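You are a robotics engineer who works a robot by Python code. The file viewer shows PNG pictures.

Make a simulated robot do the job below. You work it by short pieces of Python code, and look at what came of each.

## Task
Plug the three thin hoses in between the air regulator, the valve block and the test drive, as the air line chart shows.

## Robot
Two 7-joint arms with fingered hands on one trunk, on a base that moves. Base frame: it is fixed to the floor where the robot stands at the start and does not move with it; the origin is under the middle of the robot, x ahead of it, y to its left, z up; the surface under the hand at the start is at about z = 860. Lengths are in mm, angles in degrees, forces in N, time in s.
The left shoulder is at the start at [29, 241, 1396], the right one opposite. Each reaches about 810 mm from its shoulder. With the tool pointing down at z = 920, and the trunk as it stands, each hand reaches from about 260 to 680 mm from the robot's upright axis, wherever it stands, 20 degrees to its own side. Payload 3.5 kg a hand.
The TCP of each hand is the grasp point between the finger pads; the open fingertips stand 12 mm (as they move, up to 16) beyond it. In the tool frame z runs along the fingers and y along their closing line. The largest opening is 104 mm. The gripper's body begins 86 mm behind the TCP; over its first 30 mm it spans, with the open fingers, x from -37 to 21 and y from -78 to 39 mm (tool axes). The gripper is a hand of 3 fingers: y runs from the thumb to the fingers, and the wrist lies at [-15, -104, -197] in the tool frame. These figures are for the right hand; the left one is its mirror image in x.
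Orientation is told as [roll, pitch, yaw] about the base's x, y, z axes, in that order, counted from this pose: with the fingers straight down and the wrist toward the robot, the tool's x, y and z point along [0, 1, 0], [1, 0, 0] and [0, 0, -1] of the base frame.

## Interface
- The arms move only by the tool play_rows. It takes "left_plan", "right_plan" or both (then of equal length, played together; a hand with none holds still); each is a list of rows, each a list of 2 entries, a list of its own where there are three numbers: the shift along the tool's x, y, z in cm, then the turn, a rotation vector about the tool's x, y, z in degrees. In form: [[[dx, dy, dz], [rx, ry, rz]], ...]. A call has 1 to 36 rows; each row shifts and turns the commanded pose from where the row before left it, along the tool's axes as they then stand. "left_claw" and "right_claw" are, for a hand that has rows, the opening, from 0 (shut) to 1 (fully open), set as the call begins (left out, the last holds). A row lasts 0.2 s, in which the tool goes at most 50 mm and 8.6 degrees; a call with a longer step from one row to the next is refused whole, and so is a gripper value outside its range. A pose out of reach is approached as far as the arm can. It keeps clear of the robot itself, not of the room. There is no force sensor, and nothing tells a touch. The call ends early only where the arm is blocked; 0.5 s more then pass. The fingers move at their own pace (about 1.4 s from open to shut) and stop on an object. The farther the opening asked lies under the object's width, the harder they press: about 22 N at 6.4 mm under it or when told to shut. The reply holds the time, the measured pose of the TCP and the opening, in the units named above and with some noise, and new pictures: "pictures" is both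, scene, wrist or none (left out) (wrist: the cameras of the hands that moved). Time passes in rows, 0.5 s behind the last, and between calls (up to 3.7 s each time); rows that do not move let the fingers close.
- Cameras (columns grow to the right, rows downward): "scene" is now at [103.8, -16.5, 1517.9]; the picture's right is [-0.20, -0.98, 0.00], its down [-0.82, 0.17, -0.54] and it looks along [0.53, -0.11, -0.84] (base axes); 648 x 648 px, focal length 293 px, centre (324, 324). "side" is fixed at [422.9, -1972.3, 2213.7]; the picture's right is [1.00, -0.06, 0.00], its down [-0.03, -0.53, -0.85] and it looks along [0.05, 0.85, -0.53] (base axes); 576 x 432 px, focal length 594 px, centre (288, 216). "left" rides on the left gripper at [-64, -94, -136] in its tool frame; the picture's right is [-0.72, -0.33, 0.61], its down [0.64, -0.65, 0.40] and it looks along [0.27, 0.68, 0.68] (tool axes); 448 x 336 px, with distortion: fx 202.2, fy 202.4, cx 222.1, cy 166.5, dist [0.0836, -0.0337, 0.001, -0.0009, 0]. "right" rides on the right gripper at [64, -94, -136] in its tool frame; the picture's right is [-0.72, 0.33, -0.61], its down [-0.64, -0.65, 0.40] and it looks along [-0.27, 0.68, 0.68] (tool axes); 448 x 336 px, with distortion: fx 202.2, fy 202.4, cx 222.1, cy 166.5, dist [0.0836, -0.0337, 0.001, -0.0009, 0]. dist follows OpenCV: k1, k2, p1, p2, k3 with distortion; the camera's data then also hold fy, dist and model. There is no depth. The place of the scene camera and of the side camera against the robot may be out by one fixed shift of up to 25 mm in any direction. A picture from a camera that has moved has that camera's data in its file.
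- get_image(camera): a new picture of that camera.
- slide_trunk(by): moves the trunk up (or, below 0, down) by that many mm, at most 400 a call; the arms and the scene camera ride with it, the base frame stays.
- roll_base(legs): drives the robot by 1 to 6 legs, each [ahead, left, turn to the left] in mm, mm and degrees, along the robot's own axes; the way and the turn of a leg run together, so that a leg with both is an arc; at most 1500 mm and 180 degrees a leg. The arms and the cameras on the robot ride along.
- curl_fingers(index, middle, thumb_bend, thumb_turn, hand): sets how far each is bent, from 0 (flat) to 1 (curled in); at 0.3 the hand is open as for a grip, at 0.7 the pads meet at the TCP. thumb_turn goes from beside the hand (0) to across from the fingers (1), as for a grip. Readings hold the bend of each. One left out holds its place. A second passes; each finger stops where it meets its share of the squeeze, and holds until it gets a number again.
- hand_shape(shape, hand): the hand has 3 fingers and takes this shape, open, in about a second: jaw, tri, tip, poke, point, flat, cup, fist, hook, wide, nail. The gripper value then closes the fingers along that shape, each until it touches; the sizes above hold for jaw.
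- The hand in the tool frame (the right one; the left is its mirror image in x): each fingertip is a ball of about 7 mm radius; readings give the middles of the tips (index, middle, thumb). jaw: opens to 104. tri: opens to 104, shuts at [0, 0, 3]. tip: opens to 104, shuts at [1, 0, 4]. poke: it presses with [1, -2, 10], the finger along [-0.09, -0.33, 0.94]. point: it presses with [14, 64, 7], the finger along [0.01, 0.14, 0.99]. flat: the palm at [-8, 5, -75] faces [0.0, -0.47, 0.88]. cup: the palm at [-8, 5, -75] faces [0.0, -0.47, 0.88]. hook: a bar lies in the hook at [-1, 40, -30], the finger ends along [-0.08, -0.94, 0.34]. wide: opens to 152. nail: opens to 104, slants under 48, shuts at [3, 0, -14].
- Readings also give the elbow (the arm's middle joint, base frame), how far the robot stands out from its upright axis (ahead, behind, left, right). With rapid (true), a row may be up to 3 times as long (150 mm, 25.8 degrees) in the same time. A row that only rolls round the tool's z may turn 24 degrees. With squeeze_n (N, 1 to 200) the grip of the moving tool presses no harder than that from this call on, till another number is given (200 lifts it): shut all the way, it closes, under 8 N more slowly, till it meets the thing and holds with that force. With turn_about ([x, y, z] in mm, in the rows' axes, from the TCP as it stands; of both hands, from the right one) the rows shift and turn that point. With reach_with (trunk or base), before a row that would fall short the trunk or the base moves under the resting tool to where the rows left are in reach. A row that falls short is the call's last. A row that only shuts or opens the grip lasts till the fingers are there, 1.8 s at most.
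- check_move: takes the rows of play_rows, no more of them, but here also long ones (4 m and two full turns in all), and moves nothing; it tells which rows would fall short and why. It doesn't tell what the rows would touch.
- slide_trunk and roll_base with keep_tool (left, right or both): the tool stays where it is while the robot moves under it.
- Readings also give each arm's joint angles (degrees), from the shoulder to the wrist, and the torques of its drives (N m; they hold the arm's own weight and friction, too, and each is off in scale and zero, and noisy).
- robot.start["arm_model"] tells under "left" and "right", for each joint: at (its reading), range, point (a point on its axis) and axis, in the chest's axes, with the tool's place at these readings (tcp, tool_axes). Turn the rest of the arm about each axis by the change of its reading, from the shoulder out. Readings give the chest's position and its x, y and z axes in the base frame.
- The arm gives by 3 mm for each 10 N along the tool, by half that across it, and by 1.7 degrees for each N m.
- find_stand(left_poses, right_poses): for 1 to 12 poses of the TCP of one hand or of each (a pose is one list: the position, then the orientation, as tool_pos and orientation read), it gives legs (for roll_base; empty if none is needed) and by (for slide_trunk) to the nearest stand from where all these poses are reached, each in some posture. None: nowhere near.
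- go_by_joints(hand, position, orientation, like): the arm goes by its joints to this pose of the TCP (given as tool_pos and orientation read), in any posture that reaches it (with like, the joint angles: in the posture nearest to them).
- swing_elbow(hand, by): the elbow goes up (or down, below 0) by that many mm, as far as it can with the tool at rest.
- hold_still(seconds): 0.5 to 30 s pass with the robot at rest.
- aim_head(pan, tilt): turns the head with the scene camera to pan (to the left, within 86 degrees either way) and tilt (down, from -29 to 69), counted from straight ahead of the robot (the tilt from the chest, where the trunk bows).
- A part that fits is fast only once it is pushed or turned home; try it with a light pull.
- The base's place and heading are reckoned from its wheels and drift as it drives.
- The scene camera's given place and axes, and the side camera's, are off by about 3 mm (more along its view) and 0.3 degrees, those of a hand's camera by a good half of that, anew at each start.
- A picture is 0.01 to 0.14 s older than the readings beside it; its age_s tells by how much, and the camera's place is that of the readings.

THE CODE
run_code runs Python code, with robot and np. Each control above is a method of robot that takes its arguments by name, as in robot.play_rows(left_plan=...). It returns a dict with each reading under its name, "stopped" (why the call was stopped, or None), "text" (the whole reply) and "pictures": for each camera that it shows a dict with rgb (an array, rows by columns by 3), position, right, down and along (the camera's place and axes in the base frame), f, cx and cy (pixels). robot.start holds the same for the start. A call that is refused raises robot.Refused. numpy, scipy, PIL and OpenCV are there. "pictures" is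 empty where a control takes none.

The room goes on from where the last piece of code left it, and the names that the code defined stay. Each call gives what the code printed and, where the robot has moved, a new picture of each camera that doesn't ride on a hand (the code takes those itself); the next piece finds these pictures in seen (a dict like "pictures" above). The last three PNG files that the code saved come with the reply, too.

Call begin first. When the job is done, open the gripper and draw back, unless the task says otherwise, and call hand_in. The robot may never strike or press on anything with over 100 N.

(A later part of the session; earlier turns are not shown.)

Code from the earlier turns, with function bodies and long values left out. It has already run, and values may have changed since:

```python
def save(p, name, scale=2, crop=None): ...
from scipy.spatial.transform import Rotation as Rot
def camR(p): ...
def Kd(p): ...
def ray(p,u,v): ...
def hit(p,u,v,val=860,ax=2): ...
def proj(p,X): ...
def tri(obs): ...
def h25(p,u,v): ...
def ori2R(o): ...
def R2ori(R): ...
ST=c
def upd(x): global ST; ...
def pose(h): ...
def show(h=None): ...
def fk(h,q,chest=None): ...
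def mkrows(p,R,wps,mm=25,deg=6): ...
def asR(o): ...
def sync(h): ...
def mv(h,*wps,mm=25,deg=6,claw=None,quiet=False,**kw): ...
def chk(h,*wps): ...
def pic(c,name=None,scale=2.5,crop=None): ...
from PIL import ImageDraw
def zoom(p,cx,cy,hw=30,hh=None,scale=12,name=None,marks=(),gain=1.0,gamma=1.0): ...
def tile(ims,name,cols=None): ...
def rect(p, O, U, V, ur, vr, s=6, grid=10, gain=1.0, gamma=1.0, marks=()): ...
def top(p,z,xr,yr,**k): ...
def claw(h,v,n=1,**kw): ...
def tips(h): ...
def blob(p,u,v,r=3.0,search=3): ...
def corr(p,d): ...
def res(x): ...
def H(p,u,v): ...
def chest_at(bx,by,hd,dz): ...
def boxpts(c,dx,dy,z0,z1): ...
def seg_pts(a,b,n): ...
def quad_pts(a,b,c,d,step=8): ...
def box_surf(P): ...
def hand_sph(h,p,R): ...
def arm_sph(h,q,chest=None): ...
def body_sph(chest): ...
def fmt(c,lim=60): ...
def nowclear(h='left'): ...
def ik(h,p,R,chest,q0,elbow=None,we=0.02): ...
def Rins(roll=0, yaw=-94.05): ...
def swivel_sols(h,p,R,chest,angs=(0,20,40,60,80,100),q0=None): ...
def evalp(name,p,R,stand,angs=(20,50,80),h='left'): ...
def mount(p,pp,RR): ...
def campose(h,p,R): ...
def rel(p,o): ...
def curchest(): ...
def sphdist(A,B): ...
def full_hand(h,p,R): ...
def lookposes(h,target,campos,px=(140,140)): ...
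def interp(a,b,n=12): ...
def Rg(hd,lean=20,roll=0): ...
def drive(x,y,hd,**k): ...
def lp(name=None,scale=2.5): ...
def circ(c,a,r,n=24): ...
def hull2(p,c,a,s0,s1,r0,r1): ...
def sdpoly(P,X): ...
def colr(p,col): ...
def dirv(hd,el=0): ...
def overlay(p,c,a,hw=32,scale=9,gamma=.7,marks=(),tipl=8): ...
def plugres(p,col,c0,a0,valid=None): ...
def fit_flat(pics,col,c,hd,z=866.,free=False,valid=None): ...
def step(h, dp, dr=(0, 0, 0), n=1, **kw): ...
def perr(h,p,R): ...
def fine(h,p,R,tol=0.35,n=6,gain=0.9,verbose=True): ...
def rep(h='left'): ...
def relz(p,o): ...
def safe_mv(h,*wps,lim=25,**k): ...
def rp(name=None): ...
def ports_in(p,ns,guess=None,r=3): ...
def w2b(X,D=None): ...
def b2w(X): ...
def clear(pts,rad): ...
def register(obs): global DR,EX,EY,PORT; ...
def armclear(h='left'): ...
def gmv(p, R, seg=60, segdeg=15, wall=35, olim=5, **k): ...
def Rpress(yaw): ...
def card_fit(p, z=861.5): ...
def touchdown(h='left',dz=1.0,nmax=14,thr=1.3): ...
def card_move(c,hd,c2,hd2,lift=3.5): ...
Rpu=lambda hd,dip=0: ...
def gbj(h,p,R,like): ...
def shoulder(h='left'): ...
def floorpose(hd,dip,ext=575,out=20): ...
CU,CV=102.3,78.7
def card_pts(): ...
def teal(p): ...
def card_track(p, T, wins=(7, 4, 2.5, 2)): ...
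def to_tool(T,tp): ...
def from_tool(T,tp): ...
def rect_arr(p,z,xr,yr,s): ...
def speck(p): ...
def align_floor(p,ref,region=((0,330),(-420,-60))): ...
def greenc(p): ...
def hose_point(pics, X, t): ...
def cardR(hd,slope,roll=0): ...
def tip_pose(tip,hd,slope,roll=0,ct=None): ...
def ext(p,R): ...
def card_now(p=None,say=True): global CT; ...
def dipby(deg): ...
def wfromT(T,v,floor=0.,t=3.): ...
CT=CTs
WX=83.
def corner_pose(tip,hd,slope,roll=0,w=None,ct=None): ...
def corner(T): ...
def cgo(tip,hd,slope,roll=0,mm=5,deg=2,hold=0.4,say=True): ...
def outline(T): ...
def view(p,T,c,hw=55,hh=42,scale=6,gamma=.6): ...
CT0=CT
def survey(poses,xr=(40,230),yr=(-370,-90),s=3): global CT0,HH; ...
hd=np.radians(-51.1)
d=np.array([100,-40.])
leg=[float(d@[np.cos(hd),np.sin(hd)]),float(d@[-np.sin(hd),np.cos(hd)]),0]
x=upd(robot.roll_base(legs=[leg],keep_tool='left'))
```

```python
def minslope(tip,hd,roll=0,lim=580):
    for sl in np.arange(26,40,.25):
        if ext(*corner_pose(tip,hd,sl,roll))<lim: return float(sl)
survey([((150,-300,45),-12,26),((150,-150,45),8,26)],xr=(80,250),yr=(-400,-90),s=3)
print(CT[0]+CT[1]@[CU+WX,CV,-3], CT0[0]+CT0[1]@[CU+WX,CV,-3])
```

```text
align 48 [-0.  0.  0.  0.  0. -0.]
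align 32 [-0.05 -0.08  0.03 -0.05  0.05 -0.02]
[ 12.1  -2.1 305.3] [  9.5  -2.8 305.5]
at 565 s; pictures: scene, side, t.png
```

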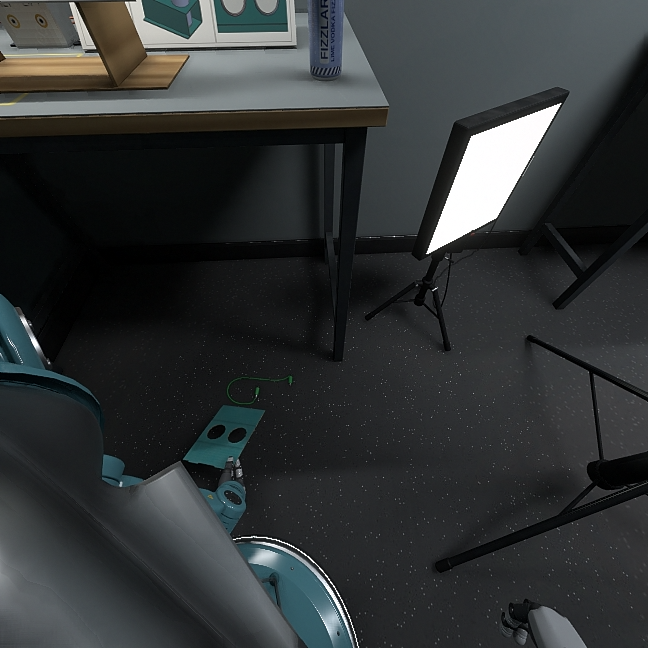

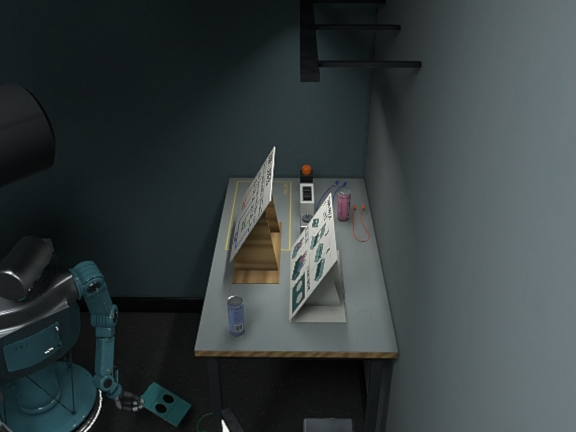

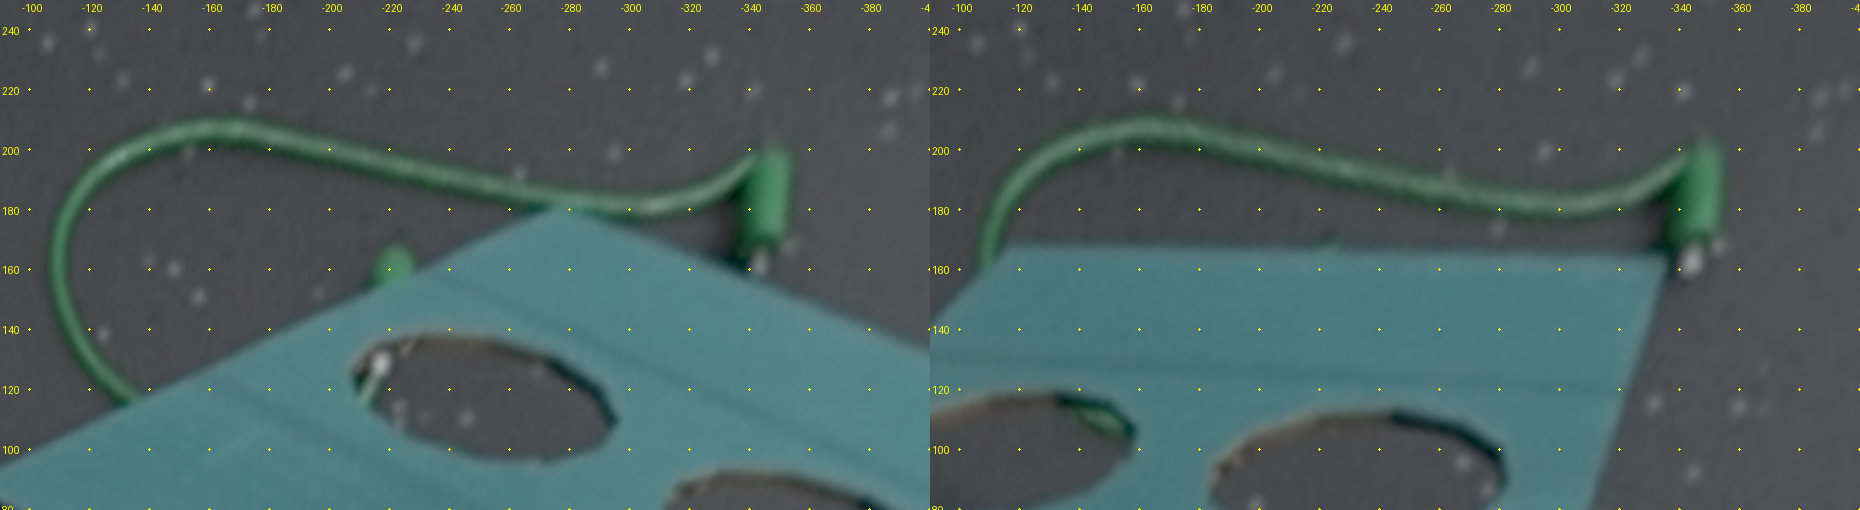

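```python
CT0=CT
def cpath(pts,mm=4,deg=2,hold=.5,say=True,sl=None,roll=0):
    W=[]
    for q in pts:
        s_=sl or max(28.5,minslope(q[:3],q[3],roll)); W.append(corner_pose(q[:3],q[3],s_,roll))
    mv('left',*W,mm=mm,deg=deg,quiet=True)
    if hold: upd(robot.hold_still(seconds=hold))
    p,T=card_now(say=False)
    if say: print('t',ST['clock'],'corner',corner(T),'sl',s_,'edges u %.2f v %.2f'%(-T[1][2,0],-T[1][2,1]),'near',CT[0]+CT[1]@[-CU,-CV,0],'tip',CT[0]+CT[1]@[CU+WX,CV,-3])
    return p,T
def tv(p,T,xr=(120,280),yr=(-400,-200),s=4,z=3):
    im=top(p,z,xr,yr,s=s,grid=20,gamma=.6); d=ImageDraw.Draw(im)
    O=np.array([T[0]+T[1]@q for q in ([CU,CV,0],[CU+WX,CV,0],[CU+WX,-CV,0],[CU,-CV,0])])
    d.line([((max(yr)-q[1])*s,(max(xr)-q[0])*s) for q in O],fill='red'); return im
L=[]
p,T=cpath([(168,-322,25,-18)],mm=10); L.append(tv(p,T))
p,T=cpath([(168,-322,-6,-18)]); L.append(tv(p,T))
p,T=cpath([(173,-332,-6,-18),(175,-348,-6,-20)]); L.append(tv(p,T))
p,T=cpath([(184,-362,-6,-20)]); L.append(tv(p,T))
tile(L,'t.png',2)
```

```text
t 568.7 corner [ 167.8 -322.2   26. ] sl 28.5 edges u 0.43 v 0.21 near [  2.5  -6.7 -23. ] tip [ 14.   -2.6 304.7]
t 571.3 corner [ 176.9 -322.8   10.7] sl 28.5 edges u 0.38 v 0.18 near [  1.3  -2.3 -22.4] tip [ 10.2 -21.1 304.8]
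t 573.3 corner [ 180.2 -353.5    7.6] sl 28.5 edges u 0.38 v 0.19 near [  1.5  -2.  -21.9] tip [ 15.6 -19.1 305.2]
t 575.1 corner [ 188.9 -362.1    1.3] sl 28.5 edges u 0.41 v 0.19 near [  0.5  -3.9 -20.1] tip [ 11.2 -12.  307.5]
at 575 s; pictures: scene, side, t.png
```

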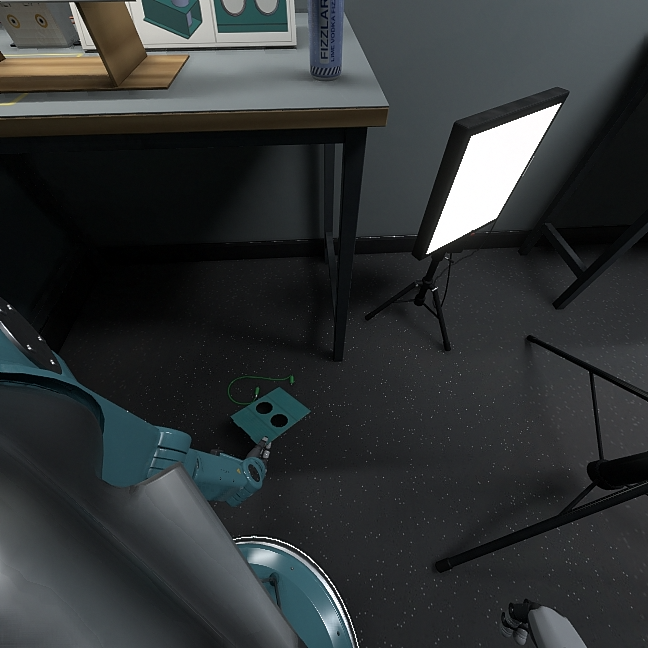

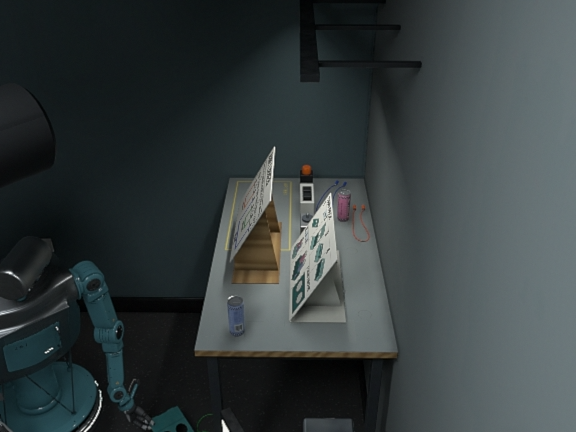

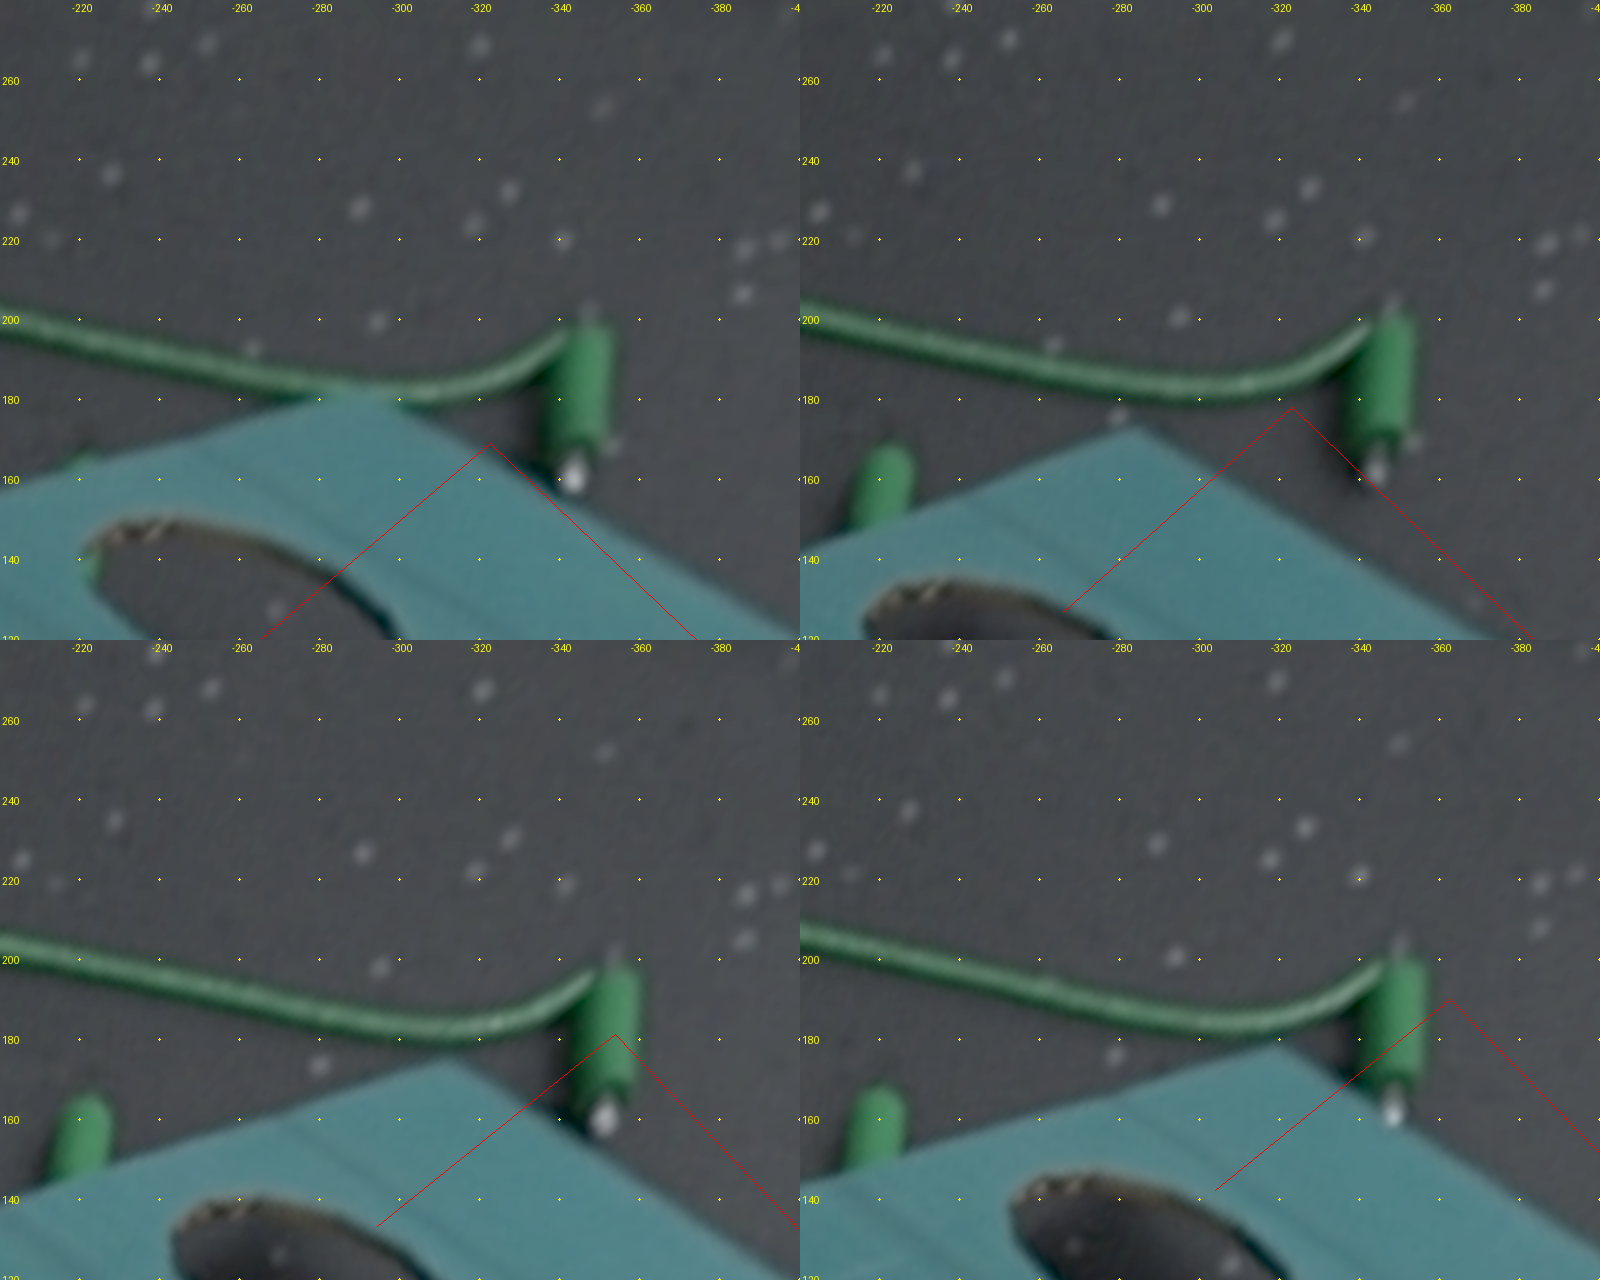

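```python
p,T=cpath([(184,-362,35,-20),(120,-380,35,-25)],mm=8)
CT0=CT
PROBE=[]
def lowpose(xy,z,hd,sl,roll):
    pr=corner_pose((xy[0],xy[1],0),hd,sl,roll); Tn=from_tool(CT0,pr)
    zz=min((Tn[0]+Tn[1]@[CU+WX,s*CV,-3])[2] for s in(1,-1))
    return pr[0]+[0,0,z-zz],pr[1]
def probe(xy,hd,sl,roll):
    global CT0
    while ext(*lowpose(xy,-10,hd,sl,roll))>581: sl+=.5
    mv('left',lowpose(xy,30,hd,sl,roll),mm=8,deg=3,quiet=True); upd(robot.hold_still(seconds=.5))
    p,T=card_now(say=False); CT0=CT; y0=(CT[0]+CT[1]@[CU+WX,0,-3])[1]
    for z in (8,2,-4,-9):
        mv('left',lowpose(xy,z,hd,sl,roll),mm=5,quiet=True); p,T=card_now(say=False)
        df=y0-(CT[0]+CT[1]@[CU+WX,0,-3])[1]
        if df>3.5: break
    n=-T[1][2]; h=T[0][2]
    print('roll',roll,'sl',sl,'zc',z,'defl %.1f'%df,'n',np.round(n*100),'h %.1f'%h,'nomL %.1f nomR %.1f'%tuple((T[0]+T[1]@[CU+WX,s*CV,-3])[2] for s in(1,-1)),'near',CT[0]+CT[1]@[-CU,-CV,0])
    if df>3.5: PROBE.append((n,h))
    mv('left',lowpose(xy,30,hd,sl,roll),mm=8,quiet=True)
for roll in (0,-15,-28):
    probe((120,-380),-25,28.5,roll)
print(ST['clock'])
```

```text
t 578.6 corner [ 126.6 -373.8   43.1] sl 28.5 edges u 0.41 v 0.18 near [  4.   -2.2 -22.8] tip [  4.1  -9.2 305. ]
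roll 0 sl 28.5 zc -9 defl 4.7 n [ 40.  21. -89.] h 92.8 nomL -0.7 nomR 32.8 near [  2.4  -1.2 -22.6]
roll -15 sl 28.5 zc -9 defl 5.3 n [ 29.  42. -86.] h 89.8 nomL -0.3 nomR 66.1 near [  2.5  -3.  -24. ]
roll -28 sl 28.5 zc -4 defl 4.2 n [ 19.  62. -76.] h 85.9 nomL -1.4 nomR 96.9 near [  1.7  -5.2 -21.5]
598.1
at 598 s; pictures: scene, side
```

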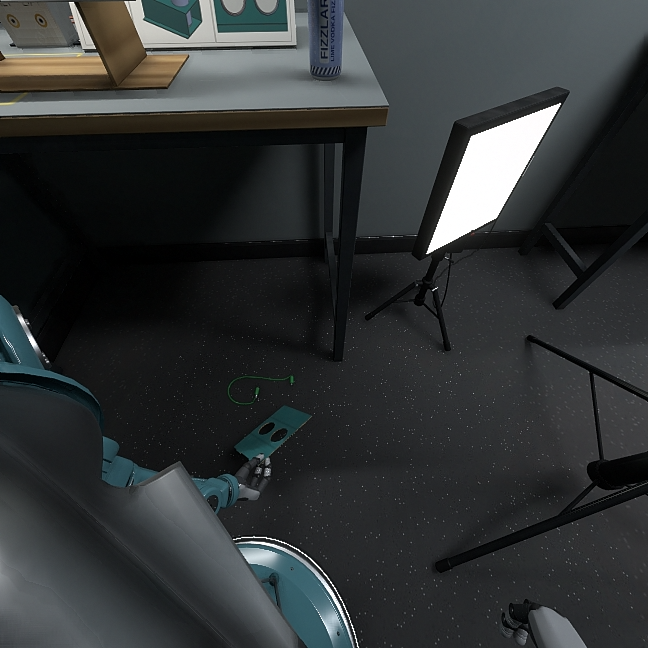

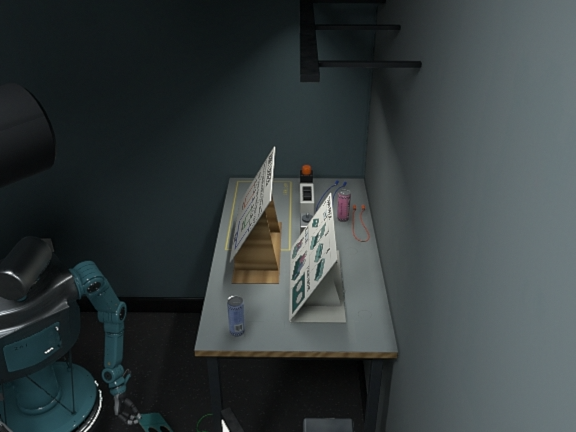

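```python
def probe(xy,hd,sl,roll,zs=(8,2,-4,-9),z0=30):
    global CT0
    while ext(*lowpose(xy,-10,hd,sl,roll))>581: sl+=.5
    mv('left',lowpose(xy,z0,hd,sl,roll),mm=10,deg=3,quiet=True); upd(robot.hold_still(seconds=.5))
    p,T=card_now(say=False); CT0=CT; y0=(CT[0]+CT[1]@[CU+WX,0,-3])[1]
    for z in zs:
        mv('left',lowpose(xy,z,hd,sl,roll),mm=5,quiet=True); p,T=card_now(say=False)
        df=y0-(CT[0]+CT[1]@[CU+WX,0,-3])[1]
        if df>3.5: break
    n=-T[1][2]; h=T[0][2]
    print('roll',roll,'sl',sl,'zc',z,'defl %.1f'%df,'n',np.round(n*100),'h %.1f'%h,'nomL %.1f nomR %.1f'%tuple((T[0]+T[1]@[CU+WX,s*CV,-3])[2] for s in(1,-1)),'near',CT[0]+CT[1]@[-CU,-CV,0])
    if df>3.5: PROBE.append((n,h))
    mv('left',lowpose(xy,z0,hd,sl,roll),mm=8,quiet=True)
mv('left',lowpose((120,-380),40,-25,30,0),mm=10,deg=3,quiet=True)
probe((100,-380),-25,48,0,zs=(16,12,8,4,0,-4,-8),z0=40)
print(ST['clock'])
```

```text
roll 0 sl 48 zc 0 defl 4.1 n [ 65.  34. -68.] h 152.5 nomL 4.0 nomR 57.5 near [  2.7  -4.7 -21.4]
608.5
at 609 s; pictures: scene, side
```

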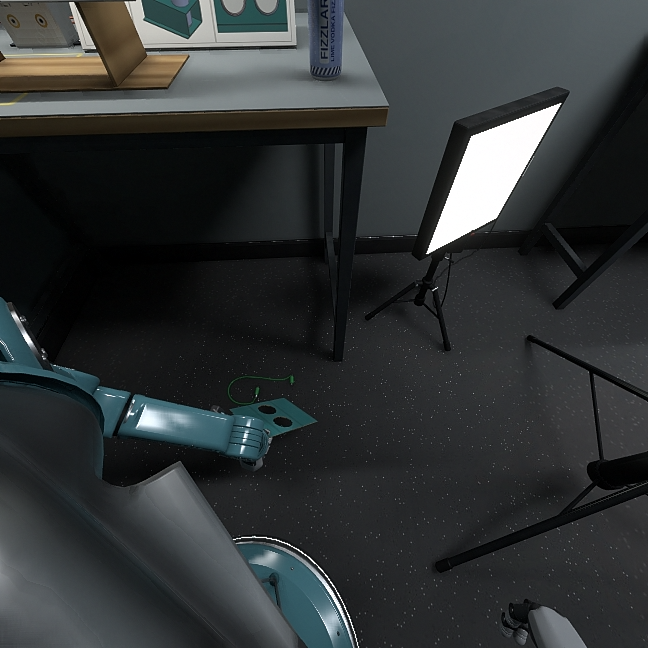

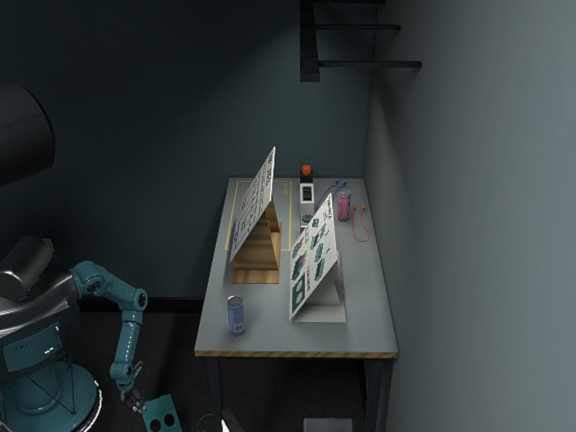

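```python
A=np.array([n for n,h in PROBE]); b=np.array([h for n,h in PROBE]); CORN=np.linalg.lstsq(A,b,rcond=None)[0]; print(CORN,A@CORN-b,CU+WX,CV)
def corner(T): return T[0]+T[1]@CORN
def corner_pose(tip,hd,slope,roll=0,w=None,ct=None):
    ct=ct or CT0; a=27.9
    Rc=Rot.from_euler('z',hd,degrees=True).as_matrix()@Rot.from_euler('y',slope,degrees=True).as_matrix()@Rot.from_euler('x',roll,degrees=True).as_matrix()@Rot.from_euler('z',-a,degrees=True).as_matrix()
    R=Rc@ct[1].T; return np.array(tip,float)-R@(ct[0]+ct[1]@CORN),R
def cpath(pts,mm=4,deg=2,hold=.5,say=True,sl=None,roll=0):
    W=[]
    for q in pts:
        s_=(q[4] if len(q)>4 else None) or sl or max(28.5,minslope(q[:3],q[3],roll)); W.append(corner_pose(q[:3],q[3],s_,roll))
    mv('left',*W,mm=mm,deg=deg,quiet=True)
    if hold: upd(robot.hold_still(seconds=hold))
    p,T=card_now(say=False)
    if say: print('t',ST['clock'],'corner',corner(T),'sl',s_,'edges u %.2f v %.2f'%(-T[1][2,0],-T[1][2,1]),'near',CT[0]+CT[1]@[-CU,-CV,0],'tip',corner(CT))
    return p,T
def tv(p,T,xr=(120,280),yr=(-400,-200),s=4,z=3):
    im=top(p,z,xr,yr,s=s,grid=20,gamma=.6); d=ImageDraw.Draw(im)
    O=np.array([T[0]+T[1]@q for q in ([CU,CORN[1],0],CORN,CORN*[1,-1,1],[CU,-CORN[1],0])])
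    d.line([((max(yr)-q[1])*s,(max(xr)-q[0])*s) for q in O],fill='red'); return im
p,T=cpath([(150,-300,40,-10)],mm=12,deg=3); CT0=CT
L=[]; kw=dict(xr=(140,260),yr=(-380,-180))
p,T=cpath([(168,-280,25,-10)],mm=10); L.append(tv(p,T,**kw))
p,T=cpath([(168,-280,-5,-10)]); L.append(tv(p,T,**kw))
p,T=cpath([(184,-283,-5,-10)]); L.append(tv(p,T,**kw))
p,T=cpath([(198,-285,-5,-10)]); L.append(tv(p,T,**kw))
tile(L,'t.png',2)
```

```text
[196.7  80.7   3. ] [ 0.4 -0.7  0.3 -0. ] 185.3 78.7
t 611.3 corner [ 148.8 -317.1   44.2] sl 28.5 edges u 0.34 v 0.34 near [  3.7  -3.1 -23.4] tip [ 28.  -11.1 314.5]
t 613.1 corner [ 175.2 -267.1   28. ] sl 28.5 edges u 0.48 v 0.10 near [  0.   -5.  -19.3] tip [ 14.6 -12.1 319.1]
t 615.7 corner [ 175.4 -268.8    1.9] sl 28.5 edges u 0.48 v 0.10 near [  1.8  -5.2 -19.9] tip [ 16.5 -15.  318.4]
t 617.4 corner [ 192.1 -273.4    1.3] sl 28.5 edges u 0.48 v 0.09 near [  3.9  -4.  -21.7] tip [ 18.1 -14.4 316.7]
t 619.0 corner [ 206.5 -270.6    2.5] sl 28.5 edges u 0.48 v 0.09 near [  1.6  -4.7 -22.1] tip [ 11.8 -15.2 316.4]
at 619 s; pictures: scene, side, t.png
```

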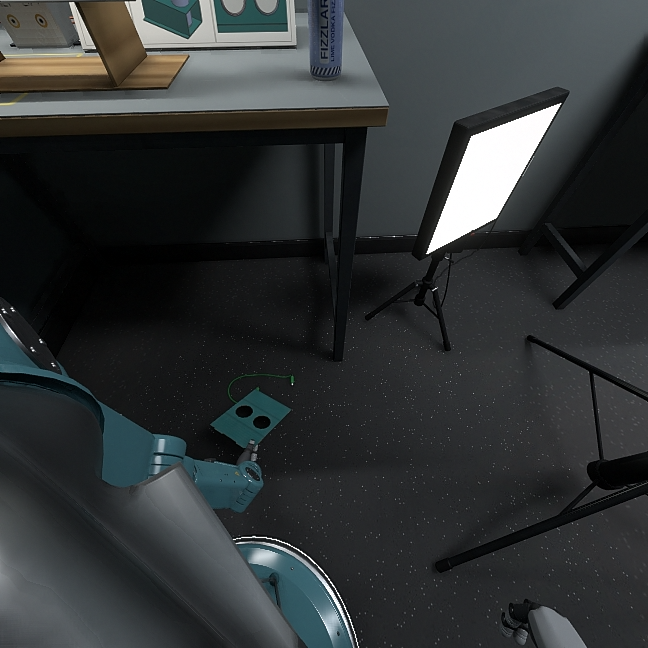

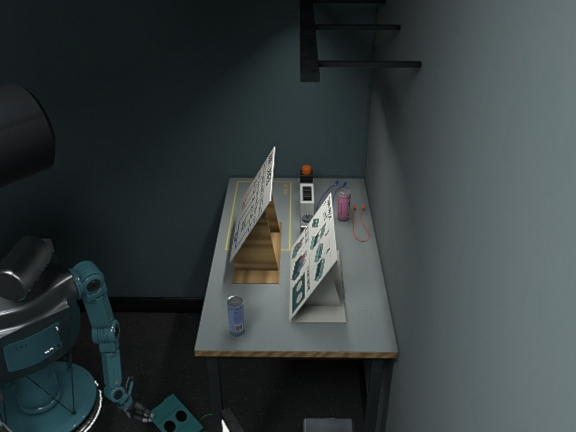

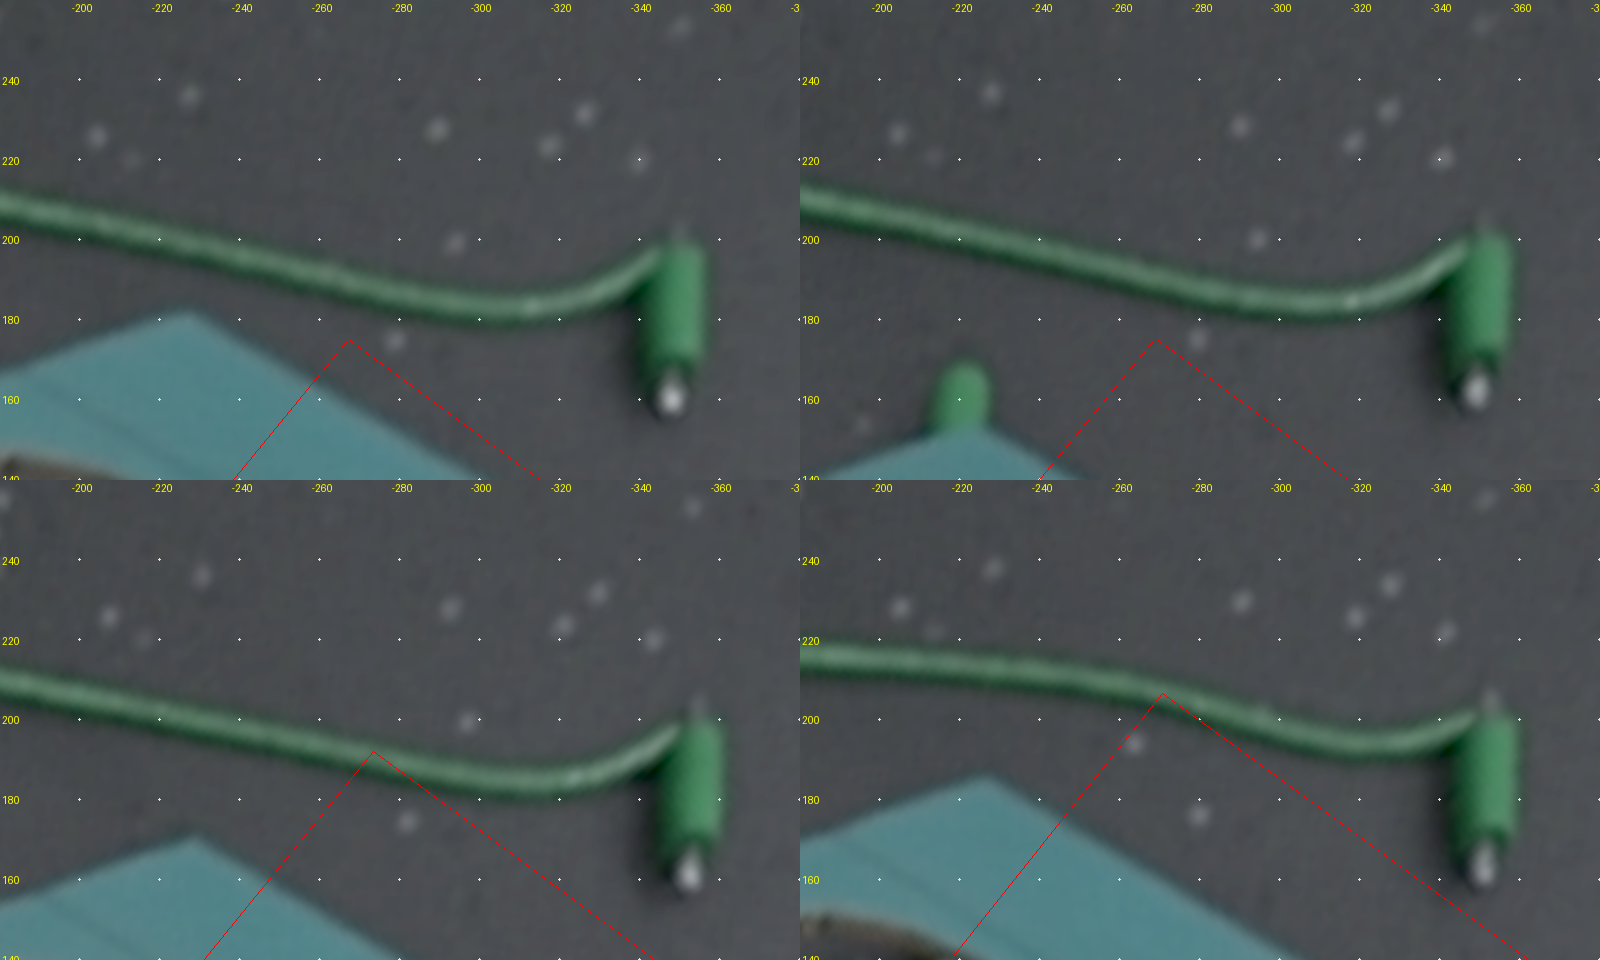

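```python
L=[tv(p,T,**kw)]
p,T=cpath([(200,-285,3,-10)]); L.append(tv(p,T,**kw))
p,T=cpath([(201,-285,10,-10)]); L.append(tv(p,T,**kw))
p,T=cpath([(201,-285,20,-10)]); L.append(tv(p,T,**kw))
tile(L,'t.png',2)
```

```text
t 620.6 corner [ 206.4 -273.     7.2] sl 28.5 edges u 0.48 v 0.10 near [  0.5  -4.7 -21.5] tip [ 14.7 -12.6 316.9]
t 621.7 corner [ 206.5 -274.9   12.3] sl 28.5 edges u 0.49 v 0.10 near [  2.4  -3.7 -21.1] tip [ 16.6 -11.1 317.3]
t 623.1 corner [ 206.7 -274.9   24.3] sl 28.5 edges u 0.48 v 0.10 near [  1.1  -5.5 -23.3] tip [ 14.9 -13.2 315.1]
at 623 s; pictures: scene, side, t.png
```

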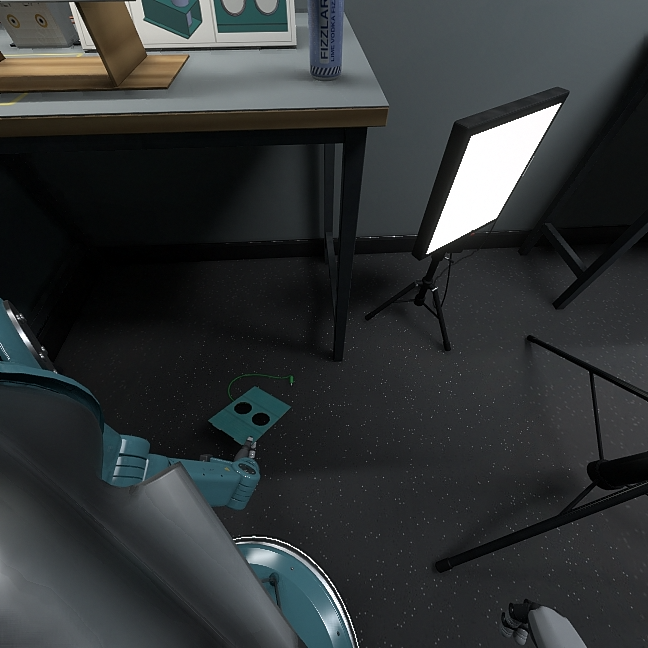

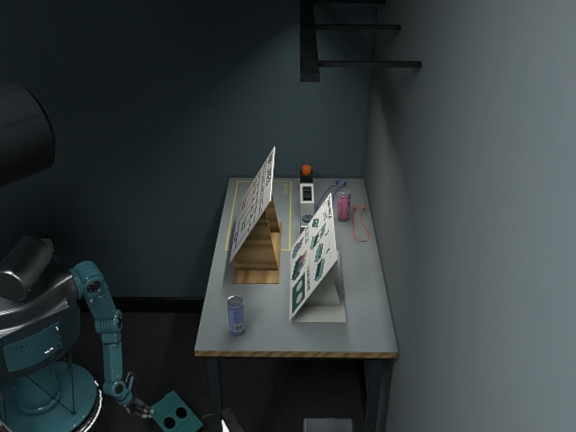

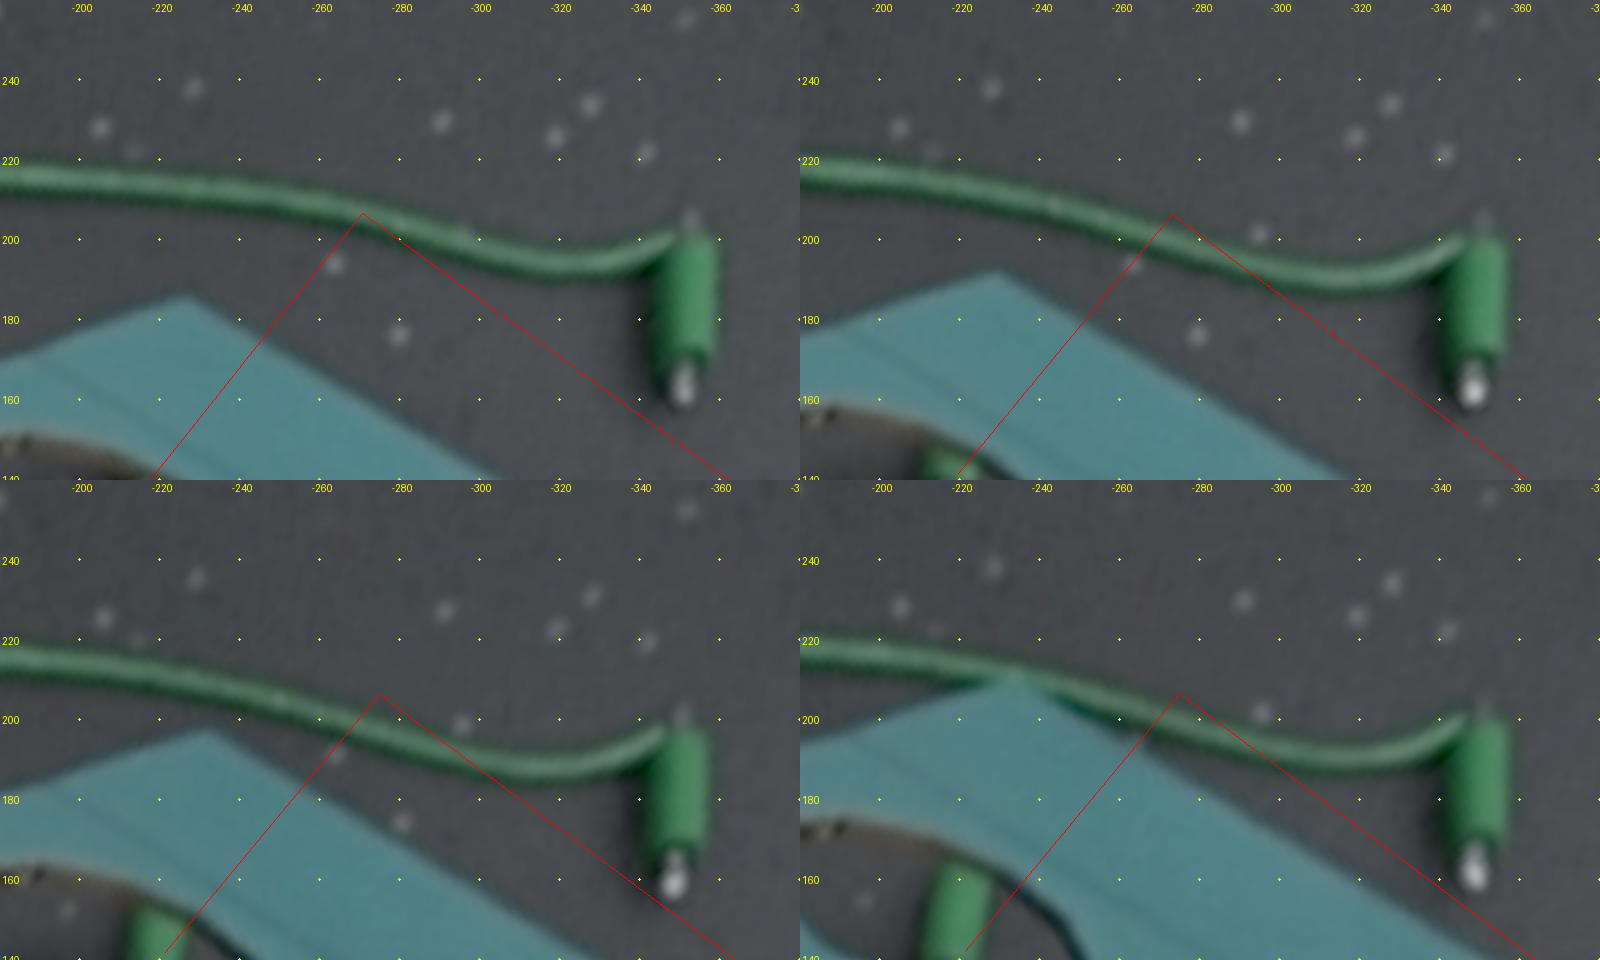

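```python
CT0=CT; CORN=np.array([193.2,78.8,1.0])
L=[]; kw=dict(xr=(140,260),yr=(-420,-220))
p,T=cpath([(172,-320,20,-18)],mm=10,roll=6); 
p,T=cpath([(172,-320,-5,-18)],roll=6); L.append(tv(p,T,**kw))
p,T=cpath([(177,-335,-5,-18),(179,-348,-5,-20)],roll=6); L.append(tv(p,T,**kw))
p,T=cpath([(186,-362,-5,-20)],roll=6); L.append(tv(p,T,**kw))
tile(L,'t.png',2)
```

```text
t 624.9 corner [ 172.8 -319.6   19. ] sl 28.5 edges u 0.47 v 0.15 near [  2.3  -5.5 -22.5] tip [ 14.6  -9.7 312.1]
t 627.1 corner [ 176.1 -320.5    0.4] sl 28.5 edges u 0.44 v 0.14 near [  2.   -1.9 -21.6] tip [ 14.2 -15.  312.8]
t 629.2 corner [ 185.8 -348.3    2.6] sl 28.5 edges u 0.44 v 0.14 near [  2.5  -4.  -20.5] tip [ 10.8 -18.6 313.9]
t 630.9 corner [ 192.5 -362.6    1.8] sl 28.5 edges u 0.44 v 0.14 near [  2.8  -4.4 -20.9] tip [ 12.2 -18.2 313.5]
at 631 s; pictures: scene, side, t.png
```

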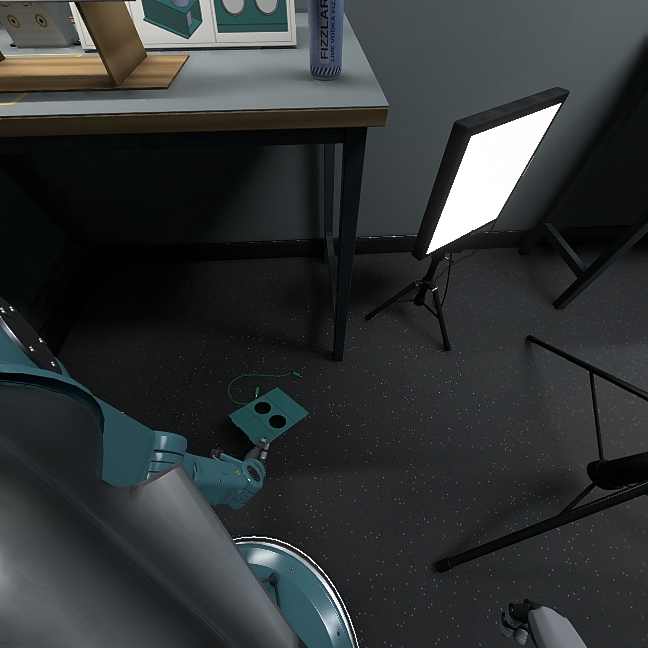

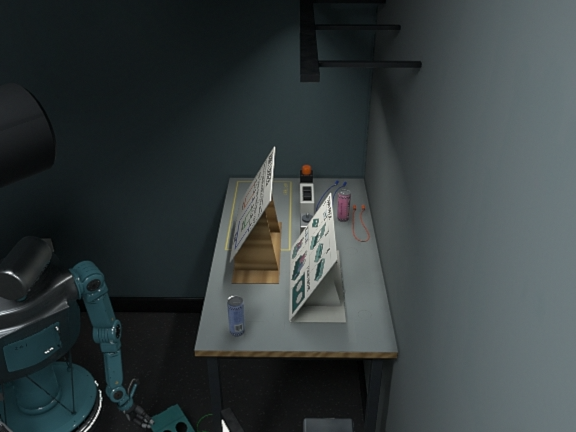

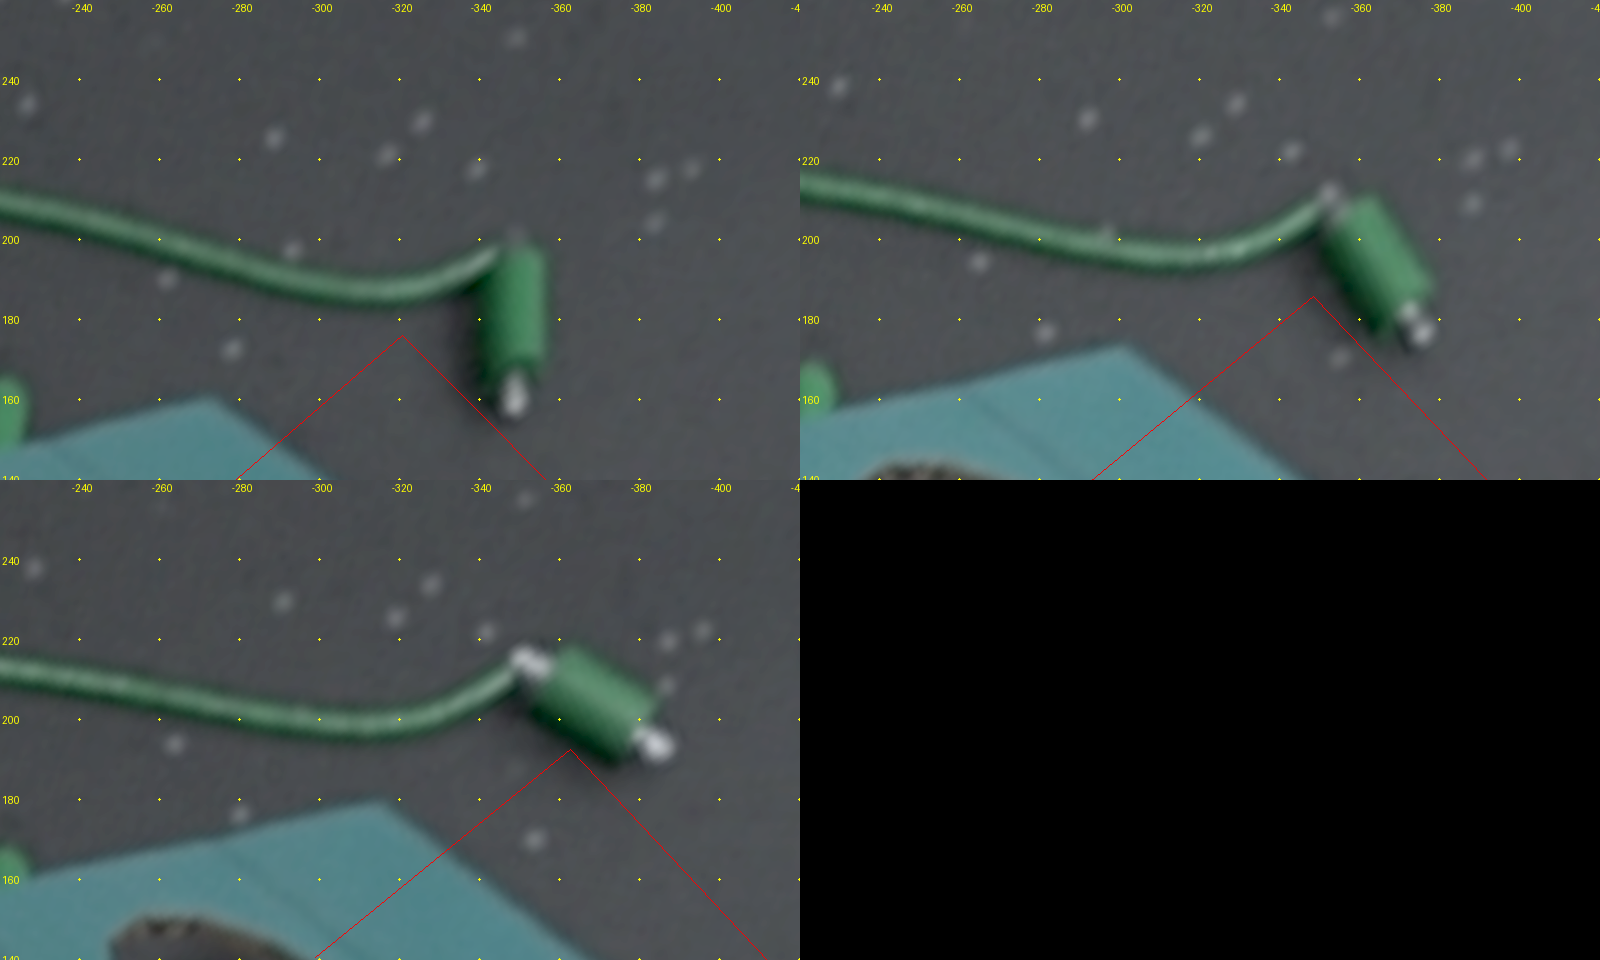

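```python
L=[]; kw=dict(xr=(170,280),yr=(-410,-210))
p,T=cpath([(182,-352,-3,-20),(190,-340,-3,-20)],roll=0); L.append(tv(p,T,**kw))
p,T=cpath([(202,-340,-3,-20)],mm=3); L.append(tv(p,T,**kw))
p,T=cpath([(212,-338,-3,-20)],mm=3); L.append(tv(p,T,**kw))
p,T=cpath([(218,-336,7,-20)],mm=3); L.append(tv(p,T,**kw))
tile(L,'t.png',2)
```

```text
t 633.2 corner [ 196.9 -338.5    2.5] sl 28.5 edges u 0.40 v 0.22 near [  1.7  -4.8 -21.1] tip [ 10.6 -17.1 313.4]
t 634.8 corner [ 207.1 -340.5    1.7] sl 28.5 edges u 0.40 v 0.22 near [  2.   -4.1 -20.1] tip [ 13.6 -15.2 314.3]
t 636.4 corner [ 215.6 -340.3    2. ] sl 28.5 edges u 0.40 v 0.22 near [  3.1  -3.5 -22.6] tip [ 15.2 -14.9 311.8]
t 638.1 corner [ 219.7 -335.8    6. ] sl 28.5 edges u 0.42 v 0.23 near [  1.9  -4.4 -20.6] tip [ 14.8  -9.3 314. ]
at 638 s; pictures: scene, side, t.png
```

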